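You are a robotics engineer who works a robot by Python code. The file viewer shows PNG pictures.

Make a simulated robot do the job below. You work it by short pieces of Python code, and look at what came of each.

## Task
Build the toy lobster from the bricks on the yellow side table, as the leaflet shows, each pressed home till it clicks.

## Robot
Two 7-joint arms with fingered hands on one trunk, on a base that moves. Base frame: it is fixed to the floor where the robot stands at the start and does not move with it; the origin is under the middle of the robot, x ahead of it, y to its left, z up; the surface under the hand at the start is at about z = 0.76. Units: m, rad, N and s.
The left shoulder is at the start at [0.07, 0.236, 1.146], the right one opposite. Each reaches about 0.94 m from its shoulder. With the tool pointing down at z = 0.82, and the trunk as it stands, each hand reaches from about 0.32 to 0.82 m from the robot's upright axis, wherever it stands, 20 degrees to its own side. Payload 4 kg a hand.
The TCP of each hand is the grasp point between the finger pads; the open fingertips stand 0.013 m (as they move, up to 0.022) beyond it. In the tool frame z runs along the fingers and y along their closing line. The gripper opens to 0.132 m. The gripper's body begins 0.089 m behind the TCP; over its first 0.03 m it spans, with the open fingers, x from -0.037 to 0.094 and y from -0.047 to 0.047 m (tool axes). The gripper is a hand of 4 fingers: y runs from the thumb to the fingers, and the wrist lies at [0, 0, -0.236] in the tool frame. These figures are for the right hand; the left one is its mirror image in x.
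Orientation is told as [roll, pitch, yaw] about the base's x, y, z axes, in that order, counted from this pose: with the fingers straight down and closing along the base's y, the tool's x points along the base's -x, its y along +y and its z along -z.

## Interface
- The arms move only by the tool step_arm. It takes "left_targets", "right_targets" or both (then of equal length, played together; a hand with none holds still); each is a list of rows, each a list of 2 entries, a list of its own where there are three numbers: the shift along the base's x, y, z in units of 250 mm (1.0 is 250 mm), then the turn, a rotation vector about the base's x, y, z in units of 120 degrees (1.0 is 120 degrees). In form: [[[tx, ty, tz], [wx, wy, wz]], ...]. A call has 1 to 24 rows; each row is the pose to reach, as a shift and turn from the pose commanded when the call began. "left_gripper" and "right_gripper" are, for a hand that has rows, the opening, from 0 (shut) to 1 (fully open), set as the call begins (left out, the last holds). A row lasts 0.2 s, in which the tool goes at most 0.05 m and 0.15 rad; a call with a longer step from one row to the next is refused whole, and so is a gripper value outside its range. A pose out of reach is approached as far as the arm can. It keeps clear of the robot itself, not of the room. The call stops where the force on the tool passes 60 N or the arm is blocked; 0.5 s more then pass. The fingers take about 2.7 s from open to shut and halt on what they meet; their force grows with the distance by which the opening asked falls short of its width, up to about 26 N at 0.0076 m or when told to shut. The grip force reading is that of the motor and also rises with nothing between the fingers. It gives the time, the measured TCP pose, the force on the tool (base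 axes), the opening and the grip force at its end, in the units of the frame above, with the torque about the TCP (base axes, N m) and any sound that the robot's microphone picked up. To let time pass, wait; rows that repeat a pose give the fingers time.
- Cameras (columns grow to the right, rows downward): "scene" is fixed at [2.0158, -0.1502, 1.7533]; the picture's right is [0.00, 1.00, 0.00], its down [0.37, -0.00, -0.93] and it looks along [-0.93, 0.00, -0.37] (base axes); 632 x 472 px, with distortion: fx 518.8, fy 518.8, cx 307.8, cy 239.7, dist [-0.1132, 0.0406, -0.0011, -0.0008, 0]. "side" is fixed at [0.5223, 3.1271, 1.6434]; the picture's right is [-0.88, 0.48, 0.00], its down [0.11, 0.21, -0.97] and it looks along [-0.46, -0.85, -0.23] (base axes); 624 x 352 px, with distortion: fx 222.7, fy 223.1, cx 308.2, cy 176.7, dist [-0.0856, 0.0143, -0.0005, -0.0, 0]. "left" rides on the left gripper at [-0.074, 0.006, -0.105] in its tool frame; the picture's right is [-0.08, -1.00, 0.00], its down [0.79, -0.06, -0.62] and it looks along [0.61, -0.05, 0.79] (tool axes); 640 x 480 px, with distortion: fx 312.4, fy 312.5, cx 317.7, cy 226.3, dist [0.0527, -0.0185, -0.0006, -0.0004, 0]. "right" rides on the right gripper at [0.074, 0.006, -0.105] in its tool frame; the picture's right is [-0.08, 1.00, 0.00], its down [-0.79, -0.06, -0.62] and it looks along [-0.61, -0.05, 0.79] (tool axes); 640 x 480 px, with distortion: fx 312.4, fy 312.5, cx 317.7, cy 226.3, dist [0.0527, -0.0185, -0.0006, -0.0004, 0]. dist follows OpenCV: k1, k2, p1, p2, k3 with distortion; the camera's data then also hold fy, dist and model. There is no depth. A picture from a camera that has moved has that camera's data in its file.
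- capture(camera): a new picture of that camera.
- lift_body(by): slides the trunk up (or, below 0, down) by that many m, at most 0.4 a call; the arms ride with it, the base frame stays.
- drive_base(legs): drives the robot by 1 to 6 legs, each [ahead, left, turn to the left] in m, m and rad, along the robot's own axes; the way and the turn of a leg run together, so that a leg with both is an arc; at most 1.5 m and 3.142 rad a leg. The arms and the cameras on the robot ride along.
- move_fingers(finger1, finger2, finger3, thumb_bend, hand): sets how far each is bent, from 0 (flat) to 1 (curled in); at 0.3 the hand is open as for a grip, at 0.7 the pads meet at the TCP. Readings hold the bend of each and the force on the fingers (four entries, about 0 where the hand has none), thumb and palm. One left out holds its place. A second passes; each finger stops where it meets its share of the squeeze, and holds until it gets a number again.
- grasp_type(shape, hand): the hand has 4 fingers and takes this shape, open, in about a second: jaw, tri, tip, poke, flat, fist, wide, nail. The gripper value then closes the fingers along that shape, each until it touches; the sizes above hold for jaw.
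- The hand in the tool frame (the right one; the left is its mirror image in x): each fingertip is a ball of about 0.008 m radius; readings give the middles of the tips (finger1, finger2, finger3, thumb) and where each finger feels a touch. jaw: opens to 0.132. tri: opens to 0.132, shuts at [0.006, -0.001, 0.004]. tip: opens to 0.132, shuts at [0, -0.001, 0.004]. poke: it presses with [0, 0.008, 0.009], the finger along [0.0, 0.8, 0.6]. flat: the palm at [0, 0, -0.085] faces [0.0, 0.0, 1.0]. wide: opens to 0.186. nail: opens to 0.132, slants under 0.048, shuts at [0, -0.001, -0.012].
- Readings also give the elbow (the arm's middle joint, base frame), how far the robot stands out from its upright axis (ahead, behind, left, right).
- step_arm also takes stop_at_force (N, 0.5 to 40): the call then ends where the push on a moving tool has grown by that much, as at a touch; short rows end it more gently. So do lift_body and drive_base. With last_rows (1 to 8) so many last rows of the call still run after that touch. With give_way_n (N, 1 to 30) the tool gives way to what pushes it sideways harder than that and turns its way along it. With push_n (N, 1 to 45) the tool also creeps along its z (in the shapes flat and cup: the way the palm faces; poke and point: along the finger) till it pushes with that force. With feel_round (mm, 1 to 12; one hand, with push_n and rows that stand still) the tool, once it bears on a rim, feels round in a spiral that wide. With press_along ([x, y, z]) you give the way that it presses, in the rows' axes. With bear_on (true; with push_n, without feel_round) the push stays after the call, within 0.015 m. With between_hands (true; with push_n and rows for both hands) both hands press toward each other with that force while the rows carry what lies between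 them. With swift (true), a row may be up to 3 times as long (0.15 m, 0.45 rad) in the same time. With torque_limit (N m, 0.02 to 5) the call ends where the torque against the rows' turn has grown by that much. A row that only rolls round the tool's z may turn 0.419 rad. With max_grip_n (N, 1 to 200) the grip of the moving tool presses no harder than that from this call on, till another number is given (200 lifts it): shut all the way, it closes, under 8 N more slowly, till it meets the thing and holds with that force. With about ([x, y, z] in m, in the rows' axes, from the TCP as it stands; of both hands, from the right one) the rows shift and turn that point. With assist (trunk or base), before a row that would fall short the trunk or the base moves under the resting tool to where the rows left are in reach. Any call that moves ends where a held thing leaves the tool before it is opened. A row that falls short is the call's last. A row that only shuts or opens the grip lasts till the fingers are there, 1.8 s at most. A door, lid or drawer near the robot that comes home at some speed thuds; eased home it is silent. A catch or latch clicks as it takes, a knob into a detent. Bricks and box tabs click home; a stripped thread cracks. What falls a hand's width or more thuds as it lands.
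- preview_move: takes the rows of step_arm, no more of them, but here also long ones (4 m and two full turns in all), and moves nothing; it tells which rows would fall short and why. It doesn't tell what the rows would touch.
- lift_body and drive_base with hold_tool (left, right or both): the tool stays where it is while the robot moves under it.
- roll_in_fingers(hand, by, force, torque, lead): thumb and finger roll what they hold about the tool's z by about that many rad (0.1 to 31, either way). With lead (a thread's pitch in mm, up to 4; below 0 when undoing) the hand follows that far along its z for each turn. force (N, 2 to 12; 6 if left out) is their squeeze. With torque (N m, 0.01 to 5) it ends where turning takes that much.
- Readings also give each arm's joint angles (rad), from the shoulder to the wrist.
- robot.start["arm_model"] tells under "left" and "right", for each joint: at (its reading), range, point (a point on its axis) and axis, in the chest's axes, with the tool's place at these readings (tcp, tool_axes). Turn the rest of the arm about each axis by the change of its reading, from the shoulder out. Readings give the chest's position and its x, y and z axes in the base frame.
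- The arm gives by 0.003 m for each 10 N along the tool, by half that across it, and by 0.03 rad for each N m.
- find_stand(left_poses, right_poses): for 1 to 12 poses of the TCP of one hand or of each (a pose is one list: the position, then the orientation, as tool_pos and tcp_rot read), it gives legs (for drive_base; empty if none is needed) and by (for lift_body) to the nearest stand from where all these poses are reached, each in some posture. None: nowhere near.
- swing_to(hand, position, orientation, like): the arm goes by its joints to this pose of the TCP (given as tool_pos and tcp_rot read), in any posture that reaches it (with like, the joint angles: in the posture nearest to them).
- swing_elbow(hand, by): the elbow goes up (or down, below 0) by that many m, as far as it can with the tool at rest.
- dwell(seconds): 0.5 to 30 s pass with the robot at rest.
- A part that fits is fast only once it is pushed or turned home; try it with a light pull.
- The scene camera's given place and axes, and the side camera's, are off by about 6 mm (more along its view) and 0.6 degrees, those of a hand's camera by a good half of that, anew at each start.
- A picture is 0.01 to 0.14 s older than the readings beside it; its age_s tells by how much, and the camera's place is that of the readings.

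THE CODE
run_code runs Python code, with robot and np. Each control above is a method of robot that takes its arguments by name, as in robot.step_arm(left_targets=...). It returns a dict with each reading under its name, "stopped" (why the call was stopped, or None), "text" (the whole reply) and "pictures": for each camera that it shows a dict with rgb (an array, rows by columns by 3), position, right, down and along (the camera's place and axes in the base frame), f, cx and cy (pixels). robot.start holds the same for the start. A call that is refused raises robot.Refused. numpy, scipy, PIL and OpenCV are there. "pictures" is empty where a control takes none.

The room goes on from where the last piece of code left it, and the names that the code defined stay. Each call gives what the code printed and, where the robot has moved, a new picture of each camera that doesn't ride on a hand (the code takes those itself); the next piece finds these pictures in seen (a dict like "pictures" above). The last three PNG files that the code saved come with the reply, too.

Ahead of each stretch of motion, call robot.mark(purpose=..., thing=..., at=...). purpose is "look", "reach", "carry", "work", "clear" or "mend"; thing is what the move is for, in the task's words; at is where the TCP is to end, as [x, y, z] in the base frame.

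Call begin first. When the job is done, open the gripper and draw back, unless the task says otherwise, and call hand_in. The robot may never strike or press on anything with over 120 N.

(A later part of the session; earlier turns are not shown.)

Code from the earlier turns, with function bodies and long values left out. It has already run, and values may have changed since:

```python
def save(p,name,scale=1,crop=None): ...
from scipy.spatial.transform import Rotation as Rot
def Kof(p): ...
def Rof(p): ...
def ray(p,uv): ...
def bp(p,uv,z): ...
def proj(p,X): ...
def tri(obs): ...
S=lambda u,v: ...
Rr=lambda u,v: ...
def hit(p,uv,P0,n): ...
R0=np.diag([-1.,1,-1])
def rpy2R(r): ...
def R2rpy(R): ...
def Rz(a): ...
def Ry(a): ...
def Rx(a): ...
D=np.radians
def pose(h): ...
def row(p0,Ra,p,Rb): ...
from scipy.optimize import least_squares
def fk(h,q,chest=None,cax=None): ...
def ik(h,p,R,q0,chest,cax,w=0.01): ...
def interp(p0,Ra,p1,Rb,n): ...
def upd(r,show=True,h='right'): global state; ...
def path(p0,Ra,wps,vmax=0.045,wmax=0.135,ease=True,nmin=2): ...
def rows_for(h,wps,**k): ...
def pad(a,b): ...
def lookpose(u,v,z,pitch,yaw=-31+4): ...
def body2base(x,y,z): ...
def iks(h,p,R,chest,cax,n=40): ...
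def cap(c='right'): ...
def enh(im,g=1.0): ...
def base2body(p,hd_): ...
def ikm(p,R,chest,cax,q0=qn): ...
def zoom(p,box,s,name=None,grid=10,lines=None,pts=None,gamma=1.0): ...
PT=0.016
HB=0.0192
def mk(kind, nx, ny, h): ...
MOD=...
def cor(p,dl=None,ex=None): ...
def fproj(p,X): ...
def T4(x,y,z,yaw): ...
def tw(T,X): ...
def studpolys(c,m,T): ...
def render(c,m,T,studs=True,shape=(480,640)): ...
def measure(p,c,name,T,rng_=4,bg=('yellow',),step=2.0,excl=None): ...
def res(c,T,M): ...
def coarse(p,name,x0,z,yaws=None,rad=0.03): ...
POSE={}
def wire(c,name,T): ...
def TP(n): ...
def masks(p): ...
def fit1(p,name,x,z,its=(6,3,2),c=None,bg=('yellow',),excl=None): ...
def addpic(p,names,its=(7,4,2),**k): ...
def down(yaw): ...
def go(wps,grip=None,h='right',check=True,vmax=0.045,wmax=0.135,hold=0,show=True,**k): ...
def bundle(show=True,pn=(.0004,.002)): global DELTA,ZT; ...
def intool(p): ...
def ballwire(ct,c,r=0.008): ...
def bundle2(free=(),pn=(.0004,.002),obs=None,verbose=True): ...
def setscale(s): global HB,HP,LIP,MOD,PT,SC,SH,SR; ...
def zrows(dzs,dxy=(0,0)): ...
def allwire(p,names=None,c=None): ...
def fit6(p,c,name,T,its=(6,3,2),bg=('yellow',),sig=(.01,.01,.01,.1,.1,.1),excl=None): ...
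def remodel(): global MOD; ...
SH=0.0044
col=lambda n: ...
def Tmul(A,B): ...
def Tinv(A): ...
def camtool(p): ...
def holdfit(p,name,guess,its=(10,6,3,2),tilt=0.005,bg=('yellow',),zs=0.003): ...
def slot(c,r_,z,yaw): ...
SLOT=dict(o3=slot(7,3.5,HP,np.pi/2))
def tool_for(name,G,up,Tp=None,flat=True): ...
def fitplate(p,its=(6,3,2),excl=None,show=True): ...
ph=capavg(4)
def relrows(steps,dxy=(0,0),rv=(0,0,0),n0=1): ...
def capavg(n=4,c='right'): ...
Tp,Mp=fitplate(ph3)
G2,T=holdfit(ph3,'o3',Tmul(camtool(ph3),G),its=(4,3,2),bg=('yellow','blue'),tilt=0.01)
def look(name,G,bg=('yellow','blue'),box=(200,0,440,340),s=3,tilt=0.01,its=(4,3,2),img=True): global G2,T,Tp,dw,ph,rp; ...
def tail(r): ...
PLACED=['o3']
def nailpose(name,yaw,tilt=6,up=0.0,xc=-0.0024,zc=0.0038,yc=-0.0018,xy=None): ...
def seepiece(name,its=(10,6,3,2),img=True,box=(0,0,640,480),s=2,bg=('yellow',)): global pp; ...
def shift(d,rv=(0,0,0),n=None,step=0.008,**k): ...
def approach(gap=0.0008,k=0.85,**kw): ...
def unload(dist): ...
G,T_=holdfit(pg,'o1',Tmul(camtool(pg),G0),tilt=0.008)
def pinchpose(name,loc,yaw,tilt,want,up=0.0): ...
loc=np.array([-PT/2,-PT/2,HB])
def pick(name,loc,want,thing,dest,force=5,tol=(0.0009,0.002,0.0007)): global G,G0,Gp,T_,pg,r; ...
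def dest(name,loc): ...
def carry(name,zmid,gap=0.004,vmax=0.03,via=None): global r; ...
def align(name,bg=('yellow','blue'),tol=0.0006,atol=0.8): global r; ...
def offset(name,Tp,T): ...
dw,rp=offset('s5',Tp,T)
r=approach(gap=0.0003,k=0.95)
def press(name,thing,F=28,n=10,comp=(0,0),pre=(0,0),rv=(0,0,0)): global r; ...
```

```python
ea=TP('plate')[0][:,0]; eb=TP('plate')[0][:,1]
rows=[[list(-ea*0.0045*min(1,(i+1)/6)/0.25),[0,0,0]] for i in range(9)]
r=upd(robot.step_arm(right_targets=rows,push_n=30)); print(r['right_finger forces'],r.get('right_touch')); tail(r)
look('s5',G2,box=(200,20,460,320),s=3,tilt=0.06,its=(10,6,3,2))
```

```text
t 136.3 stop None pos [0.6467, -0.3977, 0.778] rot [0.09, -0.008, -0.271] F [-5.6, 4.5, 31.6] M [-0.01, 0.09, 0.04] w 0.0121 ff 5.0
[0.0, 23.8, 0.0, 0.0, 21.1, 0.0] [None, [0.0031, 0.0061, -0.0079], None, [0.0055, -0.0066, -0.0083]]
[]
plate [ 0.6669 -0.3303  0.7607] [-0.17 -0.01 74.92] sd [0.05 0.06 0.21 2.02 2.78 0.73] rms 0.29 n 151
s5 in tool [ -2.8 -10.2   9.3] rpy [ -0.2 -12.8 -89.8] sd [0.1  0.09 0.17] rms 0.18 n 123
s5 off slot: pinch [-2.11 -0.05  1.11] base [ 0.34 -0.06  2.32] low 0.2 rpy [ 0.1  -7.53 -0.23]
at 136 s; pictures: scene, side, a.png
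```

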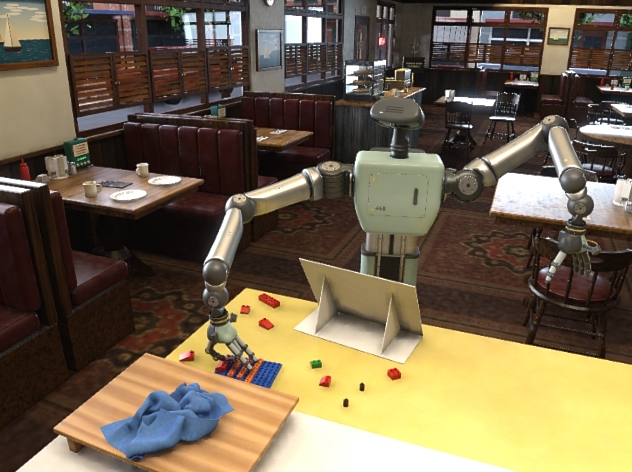

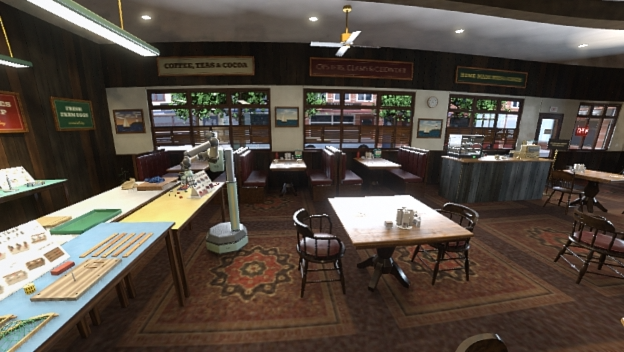

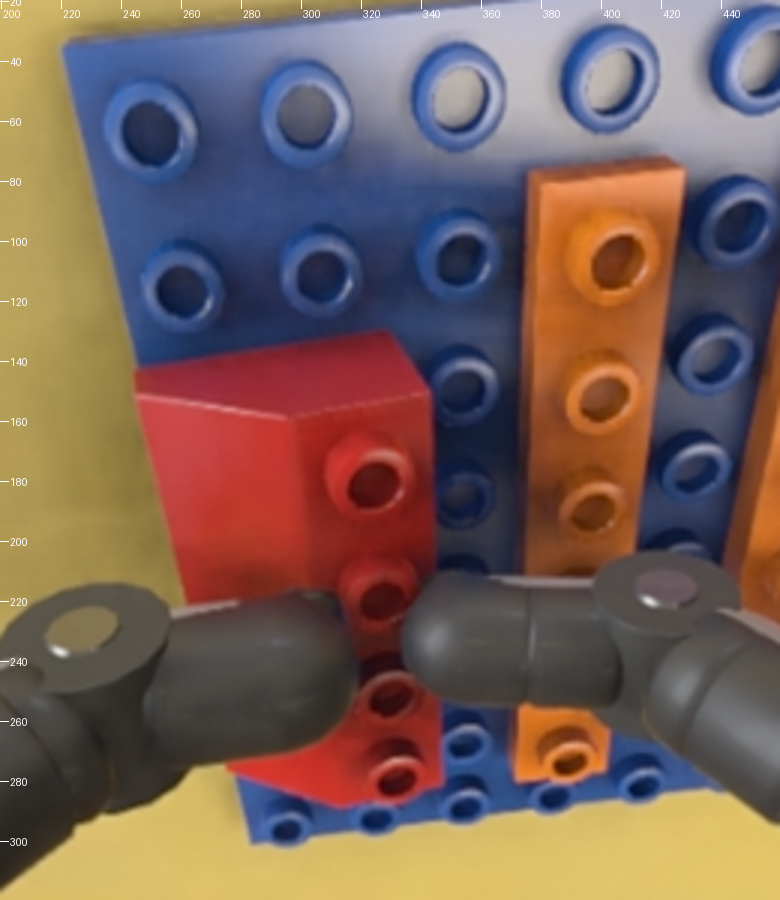

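```python
d=-ea*0.004+eb*0.0015
rows=[[list(d*min(1,(i+1)/5)/0.25),[0,0,0]] for i in range(8)]
r=upd(robot.step_arm(right_targets=rows,push_n=32)); print(r['right_finger forces'],r.get('right_touch')); tail(r)
look('s5',G2,box=(200,20,460,320),s=3,tilt=0.1,its=(12,8,6,3,2))
```

```text
t 138.1 stop None pos [0.6469, -0.4, 0.7791] rot [0.092, -0.01, -0.269] F [-1.8, 7.2, 32.0] M [0.01, 0.07, -0.05] w 0.0131 ff 4.2
[0.0, 27.4, 0.1, 0.0, 18.3, 0.0] [None, [0.0023, 0.0076, -0.0073], None, [0.0052, -0.0052, -0.0098]]
[]
plate [ 0.668  -0.3311  0.7608] [-0.21  0.08 74.89] sd [0.05 0.06 0.22 2.02 2.79 0.72] rms 0.32 n 146
s5 in tool [-2.8 -9.2  9.1] rpy [ -0.2 -12.2 -89.9] sd [0.1  0.09 0.17] rms 0.30 n 126
s5 off slot: pinch [-1.86 -0.05  0.83] base [0.38 0.01 1.96] low -0.1 rpy [ 0.31 -6.87 -0.26]
at 138 s; pictures: scene, side, a.png
```

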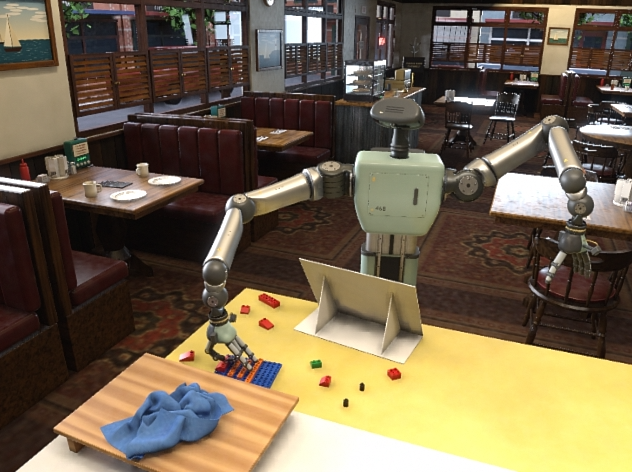

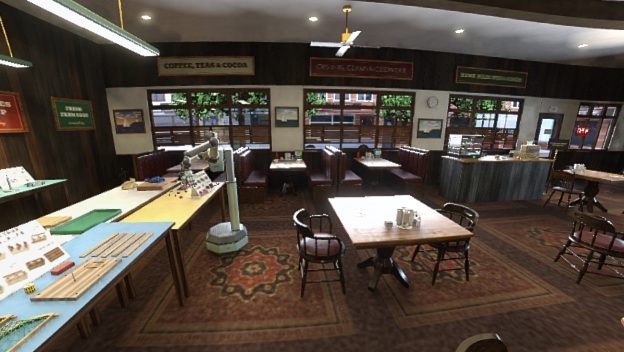

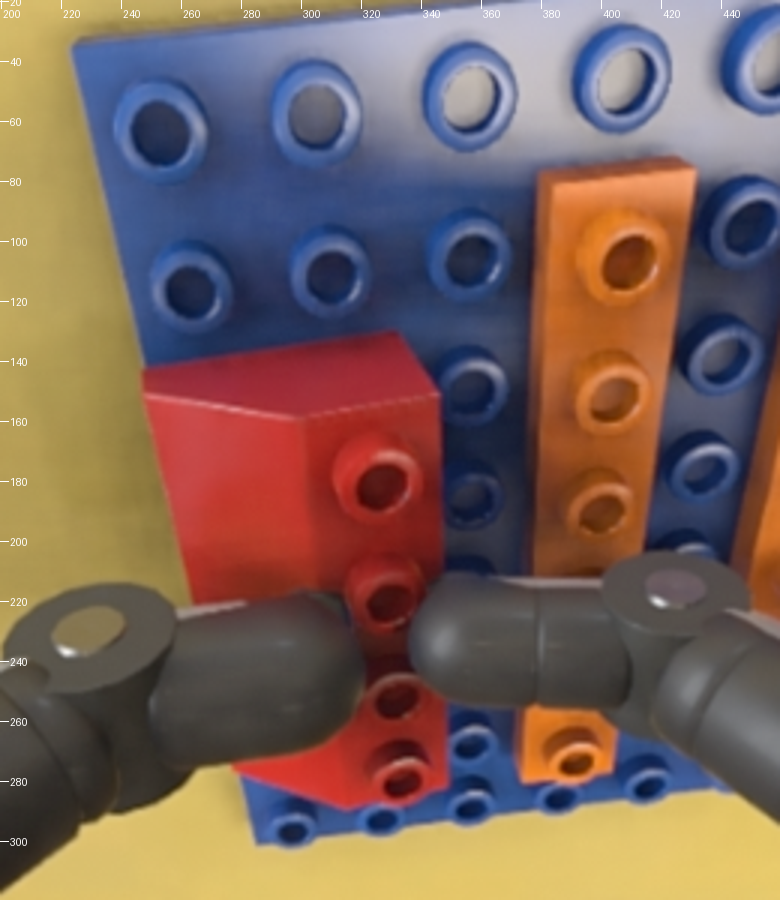

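```python
R=pose('right')[1]
robot.mark(purpose='work',thing='red 2x4 slope (tail)',at=[0.646,-0.397,0.778])
r=shift(-R[:,2]*0.018+ea*0.008-eb*0.0012,step=0.005)
r=upd(robot.step_arm(right_targets=zrows([0.0]),right_gripper=0.026/0.132)); print(r['right_fingertips'])
look('s5',G2,box=(200,20,460,320),s=3,tilt=0.1,its=(12,8,6,3,2))
Tt=camtool(ph); Ts=Tmul(Tp,SLOT['s5']); nail=tw(Tinv(Ts),tw(Tt,[0,-0.0176,-0.0025])); print('thumb nail in slot frame: d',nail[0]+PT,'y',nail[1],'z',nail[2])
```

```text
t 139.5 stop None pos [0.647, -0.3973, 0.7818] rot [0.087, -0.005, -0.27] F [0.9, 0.3, 5.8] M [0.01, 0.02, 0.03] w 0.0063 ff 4.4
t 142.0 stop None pos [0.6468, -0.3979, 0.7821] rot [0.087, -0.003, -0.27] F [1.0, -0.1, 0.8] M [0.02, 0.0, 0.03] w 0.026 ff 0.1
[[0.0229, 0.1026, -0.0115], [0.0005, 0.0209, -0.012], [-0.0231, 0.1024, -0.0121], [-0.0004, -0.0227, -0.013]]
plate [ 0.6678 -0.3319  0.7603] [-0.1   0.07 74.8 ] sd [0.05 0.06 0.21 1.98 2.81 0.78] rms 0.22 n 140
s5 in tool [ -2.6 -11.8  13.3] rpy [  0.  -11.7 -89.9] sd [0.11 0.1  0.19] rms 0.27 n 143
s5 off slot: pinch [-1.84 -0.12  1.  ] base [ 0.32 -0.11  2.06] low 0.2 rpy [ 0.12 -6.63 -0.14]
thumb nail in slot frame: d 0.023347227230256097 y -0.002807914246127363 z 0.01728633140141922
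at 142 s; pictures: scene, side, a.png
```

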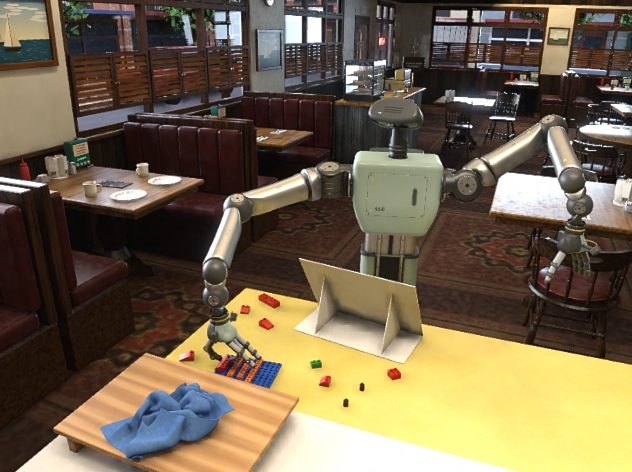

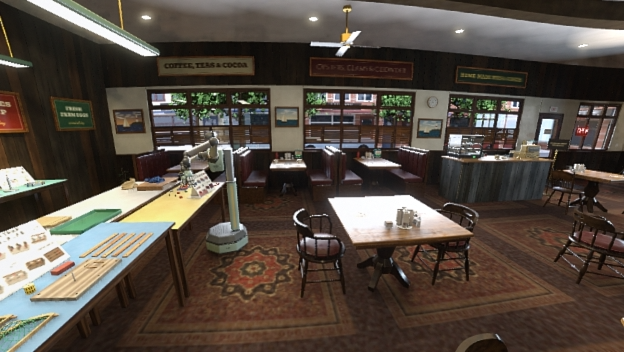

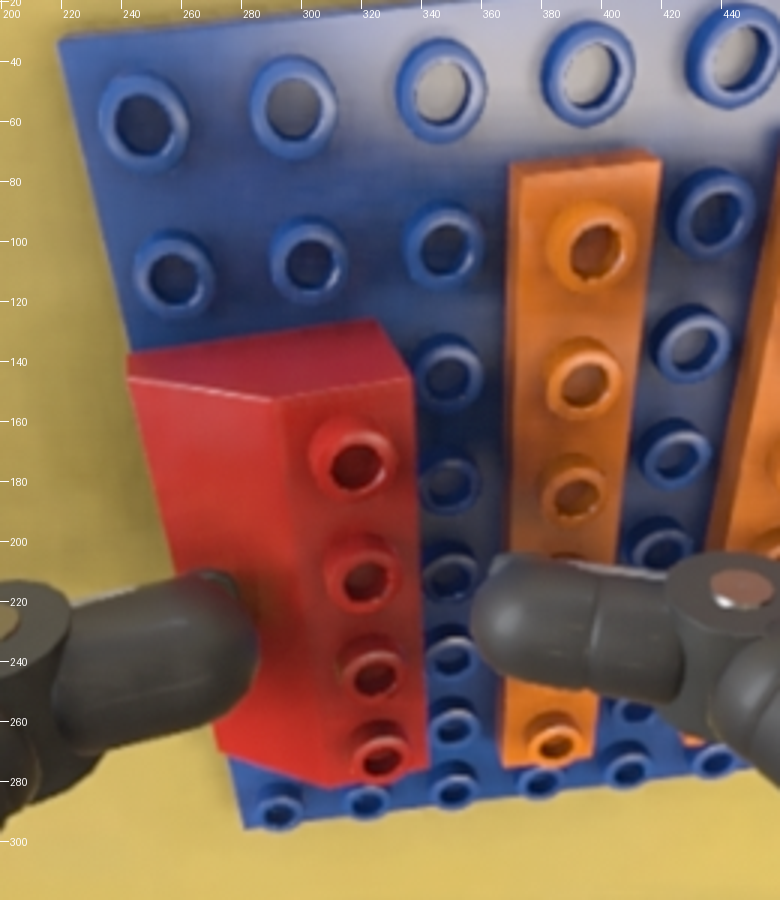

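```python
rows=[[[0,0,-0.002/0.25],[0,0,0]]]*8
r=upd(robot.step_arm(right_targets=rows,push_n=18)); print(r['right_finger forces'],r.get('right_touch'),r['right_fingertips']); tail(r)
Tq=T; ph=capavg(3); Tp,Mp=fitplate(ph); G2,T=holdfit(ph,'s5',Tq,its=(12,8,6,3,2),bg=('yellow','blue'),tilt=0.1); dw,rp=offset('s5',Tp,T)
zoom(ph,(200,20,460,320),3,'a.png',grid=20,gamma=0.8)
```

```text
t 143.9 stop None pos [0.648, -0.4003, 0.7766] rot [0.08, -0.009, -0.271] F [-3.1, -5.7, 18.1] M [-0.3, 0.1, 0.0] w 0.028 ff 0.1
[0.0, 0.0, 0.0, 0.0, 18.9, 0.0] [None, None, None, [0.0011, -0.0183, -0.0021]] [[0.0234, 0.1033, -0.0118], [0.0005, 0.0209, -0.012], [-0.0231, 0.1024, -0.0121], [0.0004, -0.0242, -0.0113]]
[]
plate [ 0.669  -0.329   0.7611] [-0.16  0.03 74.82] sd [0.05 0.06 0.21 1.98 2.81 0.72] rms 0.28 n 150
s5 in tool [-1.9 -7.3  8.3] rpy [  0.1  -4.9 -89.8] sd [0.11 0.08 0.18] rms 0.15 n 134
s5 off slot: pinch [ 0.1  -0.18  0.65] base [ 0.17 -0.07  0.73] low 0.5 rpy [ 0.4  -0.17 -0.13]
at 144 s; pictures: scene, side, a.png
```

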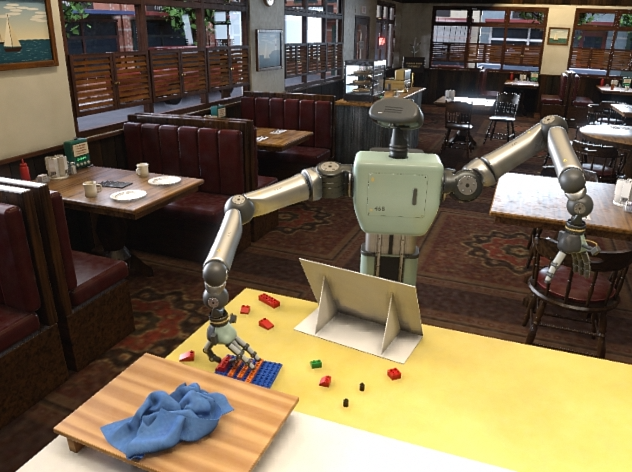

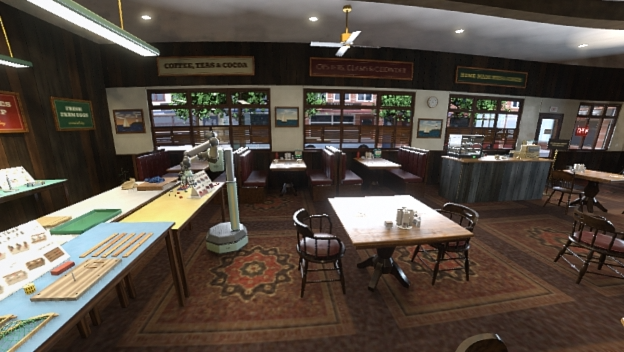

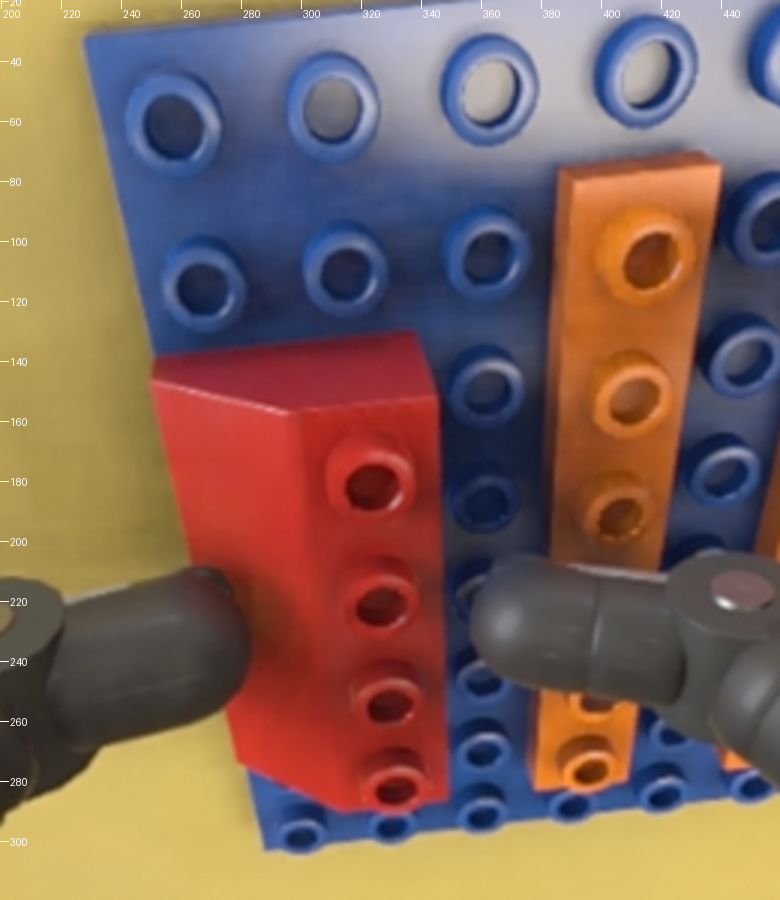

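```python
rows=[[list((-ea*0.001+eb*0.0005)*min(1,(i+1)/3)/0.25),[0,0,0]] for i in range(6)]
r=upd(robot.step_arm(right_targets=rows,push_n=26)); print(r['right_finger forces'],r.get('right_touch'),r['right_fingertips']); tail(r)
Tq=T; ph=capavg(3); Tp,Mp=fitplate(ph); G2,T=holdfit(ph,'s5',Tq,its=(12,8,6,3,2),bg=('yellow','blue'),tilt=0.1); dw,rp=offset('s5',Tp,T)
zoom(ph,(200,20,460,320),3,'a.png',grid=20,gamma=0.8)
```

```text
t 145.7 stop None pos [0.6475, -0.4007, 0.7701] rot [0.08, -0.007, -0.269] F [-2.8, -7.0, 17.9] M [-0.18, 0.11, 0.03] w 0.0277 ff 4.8
[0.0, 3.1, 0.0, 0.1, 18.5, 0.0] [None, [-0.0004, 0.0127, -0.012], None, [0.0022, -0.0148, -0.0068]] [[0.0231, 0.0987, -0.0094], [0.0005, 0.02, -0.0116], [-0.023, 0.0981, -0.0092], [0.0001, -0.0215, -0.0157]]
['heard: click']
plate [ 0.6698 -0.328   0.7585] [-0.08 -0.02 74.86] sd [0.05 0.05 0.21 1.94 2.84 0.68] rms 0.30 n 140
s5 in tool [-1.7 -3.3  3.7] rpy [ -0.2  -4.4 -89.9] sd [0.1  0.08 0.17] rms 0.29 n 140
s5 off slot: pinch [ 0.21 -0.01  0.44] base [0.14 0.02 0.42] low 0.3 rpy [ 0.1   0.26 -0.07]
at 146 s; pictures: scene, side, a.png
```

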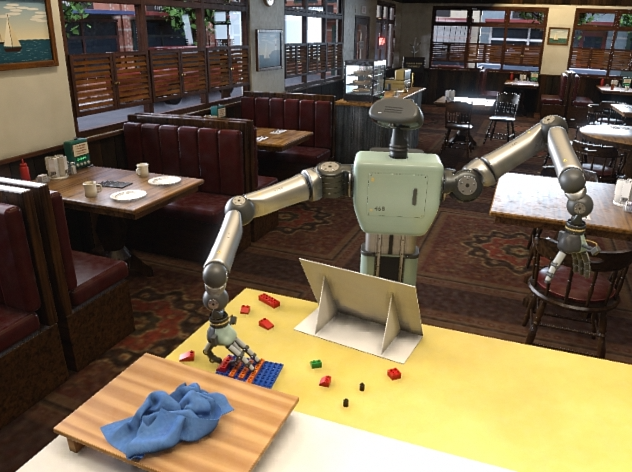

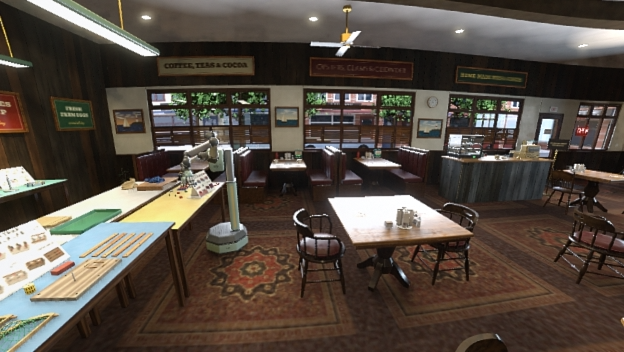

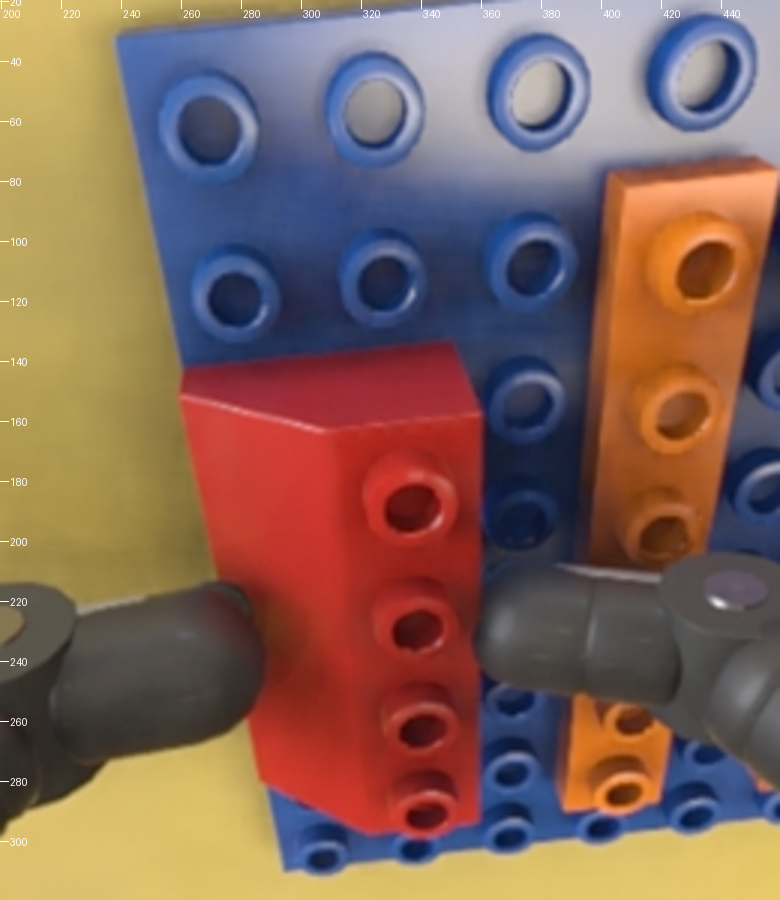

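```python
PLACED.append('s5'); POSE['plate']=np.array([0.6695,-0.3282,D(74.85)])
P,R=pose('right'); robot.mark(purpose='clear',thing='red 2x4 slope (tail)',at=(P+[0,0,0.05]).tolist())
r=upd(robot.step_arm(right_targets=zrows([0.005,0.012,0.022,0.04,0.06]),right_gripper=0.030/0.132))
yw=POSE['b26'][2]; print(np.degrees(yw))
loc=np.array([PT/2,0,HB]); want=np.array([-0.005,-0.0012,-0.002])
hp,hR=pinchpose('b26',loc,yw,0.5,want,0.020); print(hp,hR.T@(tw(TP('b26'),[0,0,HB])-hp))
robot.mark(purpose='reach',thing='red 2x6 brick (body)',at=(hp-[0,0,0.020]).tolist())
wps=[(np.array([0.36,-0.335,0.815]),Rz(D(28))@R0),(np.r_[hp[:2],0.808],hR),(hp,hR)]
print(robot.preview_move(right_targets=rows_for('right',wps))['text'].split('\n')[0])
r=go(wps); print(r['right_joint angles'],r['right_elbow'])
Gp,T_=seepiece('b26'); print(tw(Gp,loc))
```

```text
t 147.2 stop None pos [0.646, -0.397, 0.8228] rot [0.09, -0.005, -0.264] F [-0.4, -0.2, -0.7] M [-0.02, 0.01, 0.01] w 0.029 ff 0.1
43.71572147357637
[ 0.218  -0.2873  0.7967] [ 0.0029 -0.0014  0.018 ]
every row is in reach
t 150.1 stop None pos [0.2202, -0.2878, 0.7975] rot [0.013, -0.007, 0.758] F [0.7, 0.5, 0.0] M [0.0, 0.0, 0.02] w 0.0292 ff 0.0
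[1.129, 2.14, -2.133, 2.356, -0.677, -0.393, -0.946] [0.0326, -0.3453, 1.3197]
b26 in tool [ 3.3  0.9 36.7] rpy [-0.7  0.3  0.1] sd [0.06 0.05 0.15] rms 0.26 n 253
b26 moved [-0.1 -0.  -0.1]
[-0.0048  0.0012  0.0177]
at 150 s; pictures: scene, side, a.png
```

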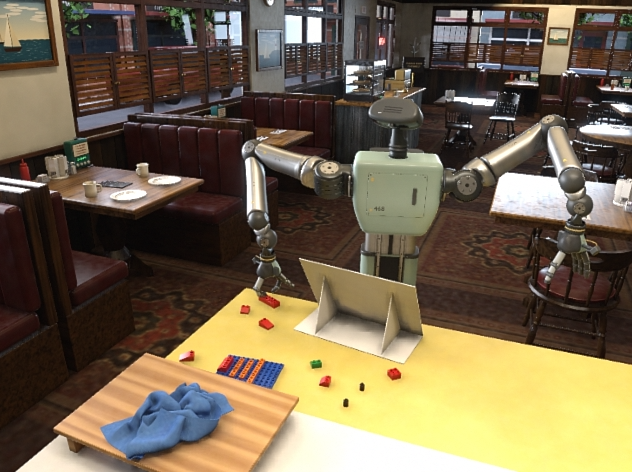

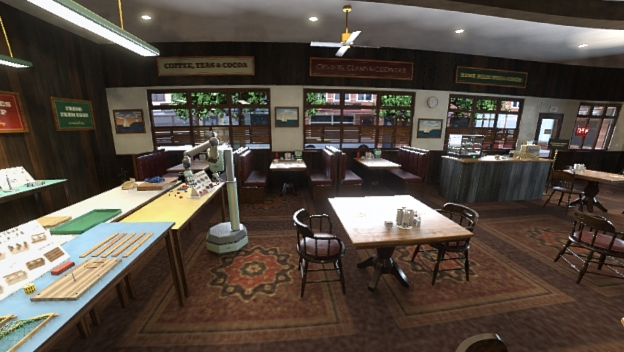

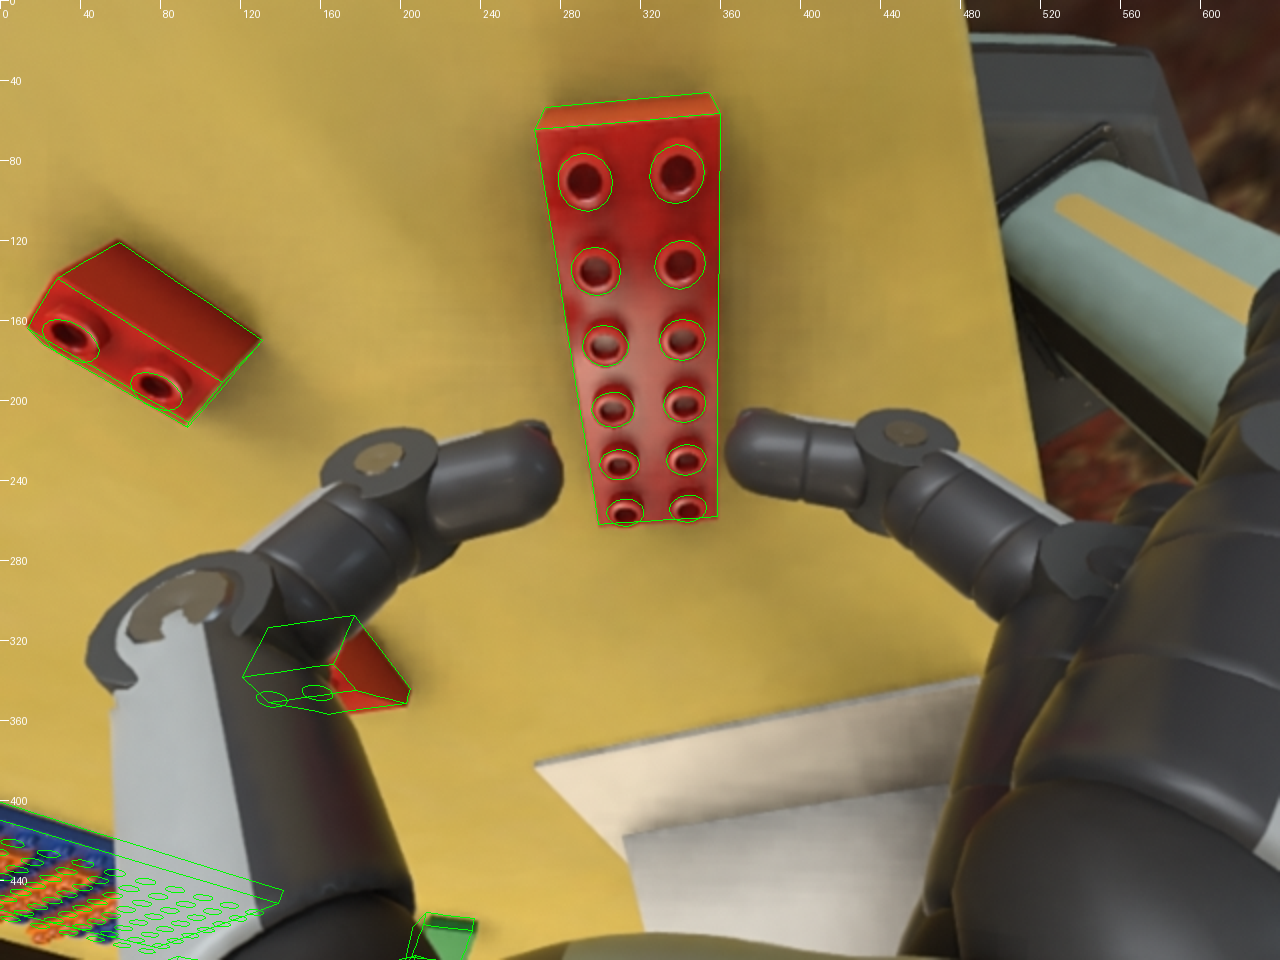

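```python
pick('b26',loc,want,'red 2x6 brick (body)',dest('b26',loc),force=6)
```

```text
t 151.2 stop None pos [0.218, -0.2851, 0.777] rot [0.013, -0.007, 0.758] F [0.1, -0.5, 0.2] M [0.05, 0.0, -0.03] w 0.0292 ff 0.1
b26 in tool [ 3.9 -3.5 16.9] rpy [-0.8  0.1  0.2] sd [0.05 0.05 0.12] rms 0.27 n 253
b26 moved [-0.7 -0.1 -0.1]
err [ 0.9 -2.1 -0.1]
t 151.7 stop None pos [0.2197, -0.287, 0.7771] rot [0.013, -0.007, 0.758] F [0.1, -0.6, -0.3] M [0.03, 0.02, -0.01] w 0.0292 ff 0.0
b26 in tool [ 3.1 -1.6 17.5] rpy [-0.8  0.2  0.1] sd [0.05 0.05 0.12] rms 0.27 n 258
b26 moved [ 1.3  0.  -0. ]
err [ 0.1 -0.1  0.5]
t 153.0 stop None pos [0.2194, -0.287, 0.777] rot [0.013, -0.007, 0.758] F [0.3, -0.1, 0.0] M [0.0, 0.0, 0.01] w 0.0179 ff 6.2
[0.0, 4.8, 0.0, 0.1, 4.8, 0.0] [None, [-0.0051, 0.0106, -0.0036], None, [-0.0048, -0.0146, -0.004]] [[0.0225, 0.0958, -0.0062], [-0.0002, 0.0162, -0.0114], [-0.0225, 0.0916, -0.0037], [0.0, -0.0206, -0.0131]]
b26 in tool [ 2.5 -1.9 16.6] rpy [-0.5 -0.5  0.7] sd [0.09 0.08 0.11] rms 0.22 n 221
t 154.1 stop None pos [0.2183, -0.2875, 0.7894] rot [0.012, -0.006, 0.757] F [0.0, 0.0, -1.1] M [0.0, -0.04, 0.06] w 0.0176 ff 5.8
[0.0, 5.6, 0.0, 0.1, 5.5, 0.1] [None, [-0.0052, 0.0114, -0.0032], None, [-0.0059, -0.0152, -0.0031]]
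b26 in tool [ 2.2 -1.8 16.9] rpy [-0.7 -1.3  0.7] sd [0.12 0.1  0.11] rms 0.17 n 223
at 154 s; pictures: scene, side, a.png
```

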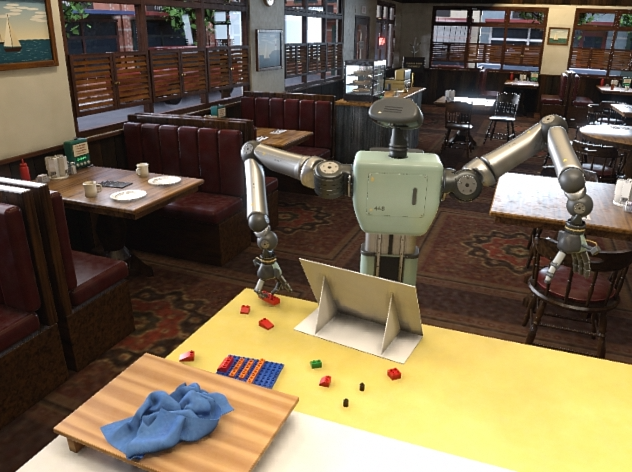

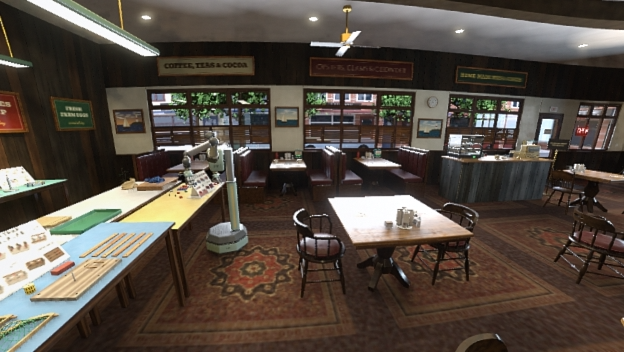

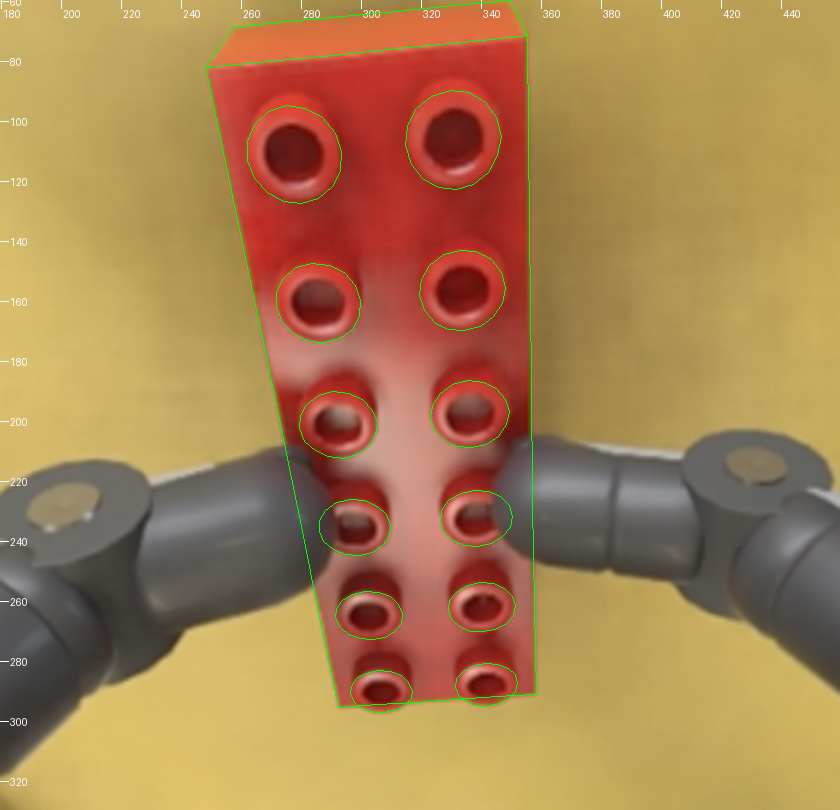

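```python
tp,tR=tool_for('b26',G,SH+0.017); ea=TP('plate')[0][:,0]; eb=TP('plate')[0][:,1]; tp=tp+ea*0.002; print(tp,np.degrees(R2rpy(tR)))
P,R=pose('right')
r=go([(P+[0.01,-0.005,0.02],R),(np.array([0.36,-0.335,0.83]),Rz(D(52))@R0),(tp+[0,0,0.014],tR),(tp,tR)],vmax=0.03); print(r['right_finger forces'],r.get('right_touch'))
look('b26',G,box=(0,0,640,400),s=2,tilt=0.04,its=(10,6,4,3,2))
c=cor(ph); zoom(ph,(0,0,640,400),2,'a.png',lines=wire(c,'plate',Tp)+[(l,(255,255,0)) for l in wire(c,'b26',T)],grid=40)
```

```text
[ 0.665  -0.3386  0.8106] [ 0.704   1.3565 74.1506]
t 158.2 stop None pos [0.6636, -0.3379, 0.8098] rot [0.013, 0.032, 1.295] F [-0.8, 0.3, -0.8] M [-0.01, 0.03, 0.04] w 0.0176 ff 5.6
[0.1, 5.4, 0.1, 0.0, 5.3, 0.0] [None, [-0.005, 0.0111, -0.0025], None, [-0.005, -0.0147, -0.0029]]
plate [ 0.6696 -0.3258  0.7614] [-0.04 -0.03 74.55] sd [0.08 0.22 0.07 1.3  2.27 0.55] rms 0.09 n 274
b26 in tool [ 0.  -1.5 17.2] rpy [-0.  -8.5  0.8] sd [0.19 0.06 0.17] rms 0.29 n 137
b26 off slot: pinch [-1.28  0.28 20.53] base [ 0.92  0.54 19.76] low 14.2 rpy [ 0.85 -6.51  0.26]
at 158 s; pictures: scene, side, a.png
```

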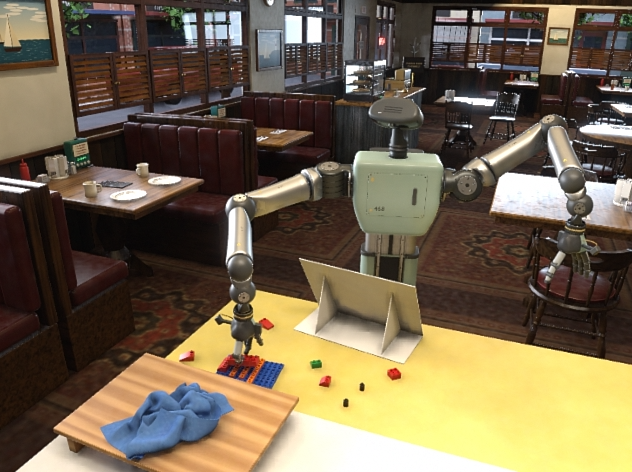

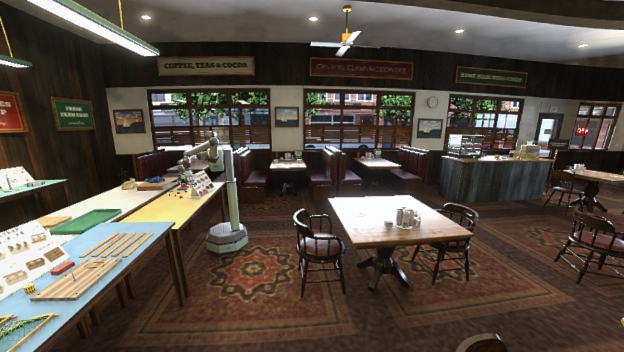

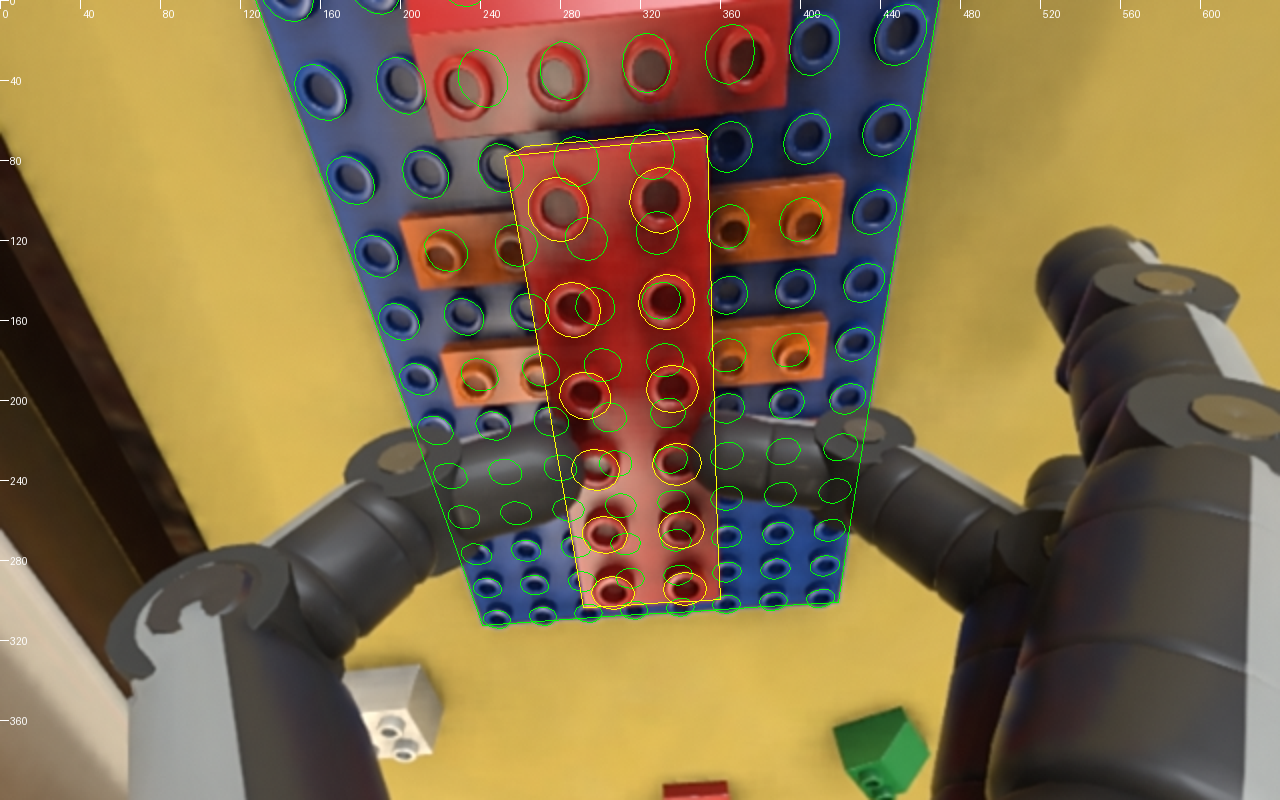

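```python
ea=Tp[0][:,0]; eb=Tp[0][:,1]
d=-dw+ea*0.0007; d[2]=-(dw[2]-SH-0.001)
rows=[[list(np.r_[d[:2],d[2]*s]/0.25),list(-eb*0.028*min(1,(i+1)/2)/D(120))] for i,s in enumerate([0.0,0.25,0.5,0.75,0.92,1.0])]
r=upd(robot.step_arm(right_targets=rows)); print(r['right_finger forces'],r.get('right_touch'))
look('b26',G,box=(120,0,500,340),s=3,tilt=0.06,its=(10,6,4,3,2))
```

```text
t 159.6 stop None pos [0.6639, -0.3361, 0.7942] rot [0.016, 0.002, 1.295] F [0.8, 0.5, -0.4] M [0.01, 0.02, 0.0] w 0.0175 ff 6.3
[0.0, 5.3, 0.1, 0.1, 5.2, 0.0] [None, [-0.0053, 0.011, -0.0028], None, [-0.0047, -0.0135, -0.0029]]
plate [ 0.6699 -0.3246  0.7615] [-0.01 -0.04 74.62] sd [0.08 0.22 0.05 1.11 2.18 0.5 ] rms 0.09 n 298
b26 in tool [ 2.6 -1.8 16.5] rpy [-1.  -0.5  0.6] sd [0.15 0.09 0.14] rms 0.18 n 77
b26 off slot: pinch [ 1.06 -0.39  4.92] base [ 1.19 -0.46  4.87] low 4.5 rpy [-0.12 -0.37  0.21]
at 160 s; pictures: scene, side, a.png
```

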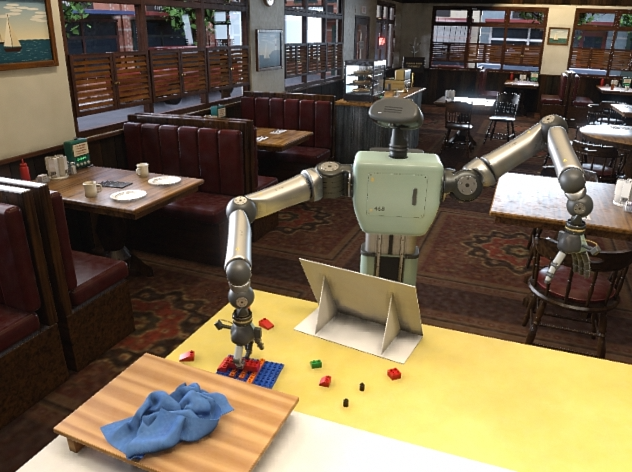

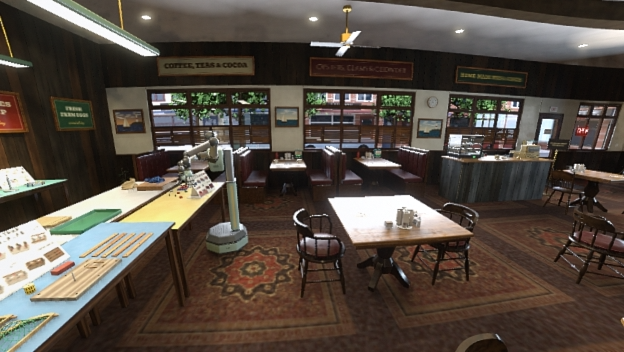

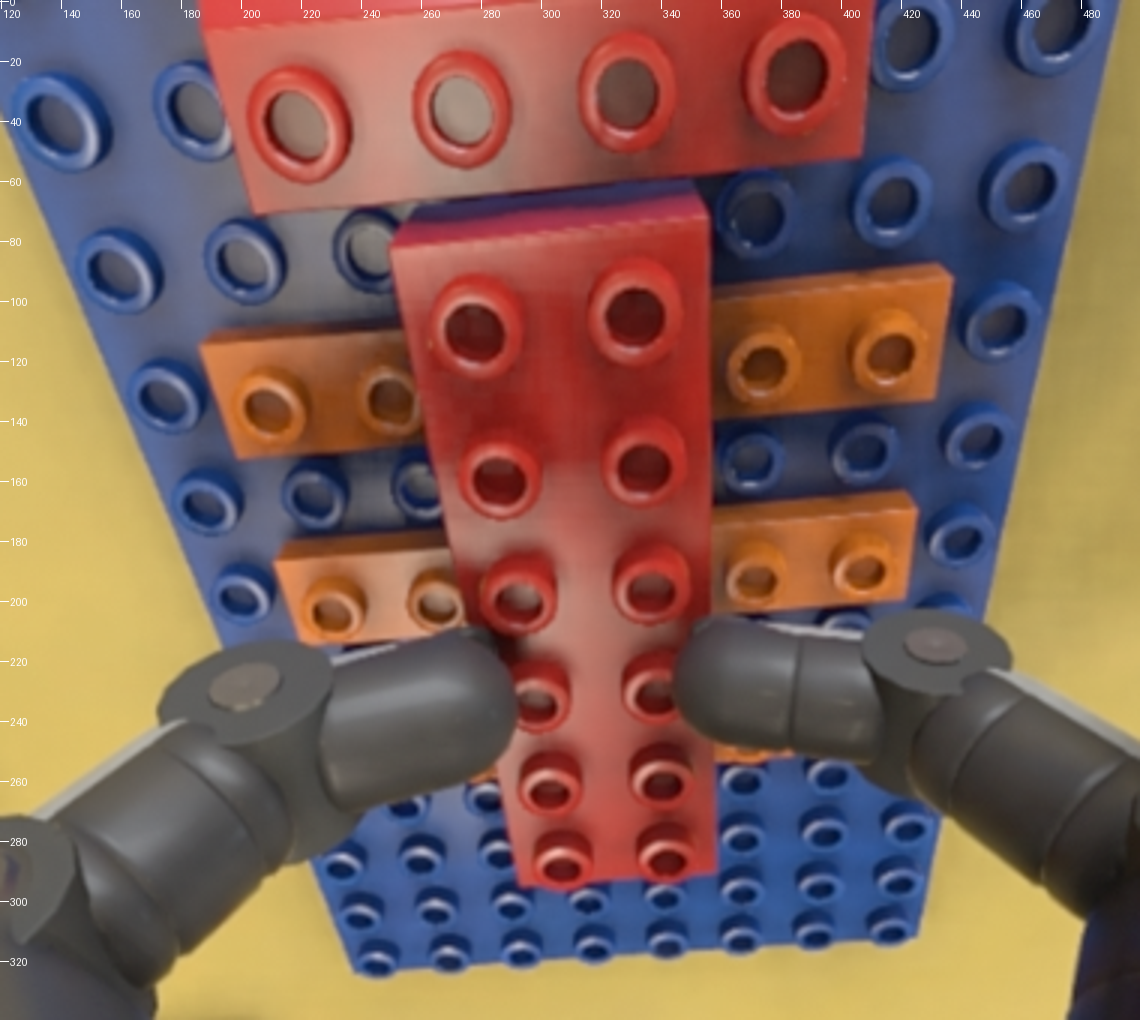

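```python
def fitplate(p,its=(6,3,2),excl=None,show=True,use=('o1','o2','o3')):
    c=cor(p); T,sd,e,M=fit6(p,c,'plate',TP('plate'),its,('yellow',),sig=(.01,.01,.001,.003,.003,.1),excl=excl)
    R00,t00=TP('plate'); v=np.r_[T[1]-t00,Rot.from_matrix(T[0]@R00.T).as_rotvec()]
    mk_=masks(p)
    for r_ in (3,2):
        Ms=[measure(p,c,'plate',T,r_,('yellow',))]
        for n in use:
            if n in PLACED:
                m=measure(p,c,n,Tmul(T,SLOT[n]),r_,('blue','yellow'))
                if m is not None: Ms.append((tw(SLOT[n],m[0]),m[1],m[2]))
        Ms=[m for m in Ms if m is not None]
        M=tuple(np.concatenate([m[k] for m in Ms]) for k in range(3))
        def f(v):
            e=res(c,(Rot.from_rotvec(v[3:]).as_matrix()@R00,t00+v[:3]),M)
            e=np.sign(e)*np.sqrt(0.25*np.log1p(e*e/0.25))
            return np.r_[e/0.3*min(1,np.sqrt(60/len(e))),v/np.array((.01,.01,.001,.003,.003,.1))]
        s=least_squares(f,v,x_scale=[.001]*3+[.01]*3); v=s.x; T=(Rot.from_rotvec(v[3:]).as_matrix()@R00,t00+v[:3])
    sd=np.sqrt(np.diag(np.linalg.inv(s.jac.T@s.jac))); e=res(c,T,M)
    if show: print('plate',T[1].round(4),np.degrees(Rot.from_matrix(T[0]).as_euler('xyz')).round(2),'sd',(sd[:3]*1000).round(2),'med %.2f n %d'%(np.median(abs(e)),len(e)))
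    return T,M
Tp,Mp=fitplate(ph); dw,rp=offset('b26',Tp,T)
def overlay(name,box,s,extra=()):
    c=cor(ph); L=[]
    for n in PLACED: L+=wire(c,n,Tmul(Tp,SLOT[n]))
    if name: L+=[(l,(255,255,0)) for l in wire(c,name,T)]
    zoom(ph,box,s,'a.png',lines=L,grid=20,gamma=0.8)
overlay('b26',(170,0,450,320),4)
```

```text
plate [ 0.6699 -0.3247  0.7615] [-0.01 -0.07 74.62] sd [0.04 0.05 0.05] med 0.10 n 449
b26 off slot: pinch [ 1.21 -0.38  4.88] base [ 1.33 -0.45  4.83] low 4.5 rpy [-0.12 -0.35  0.21]
at 160 s; pictures: a.png
```

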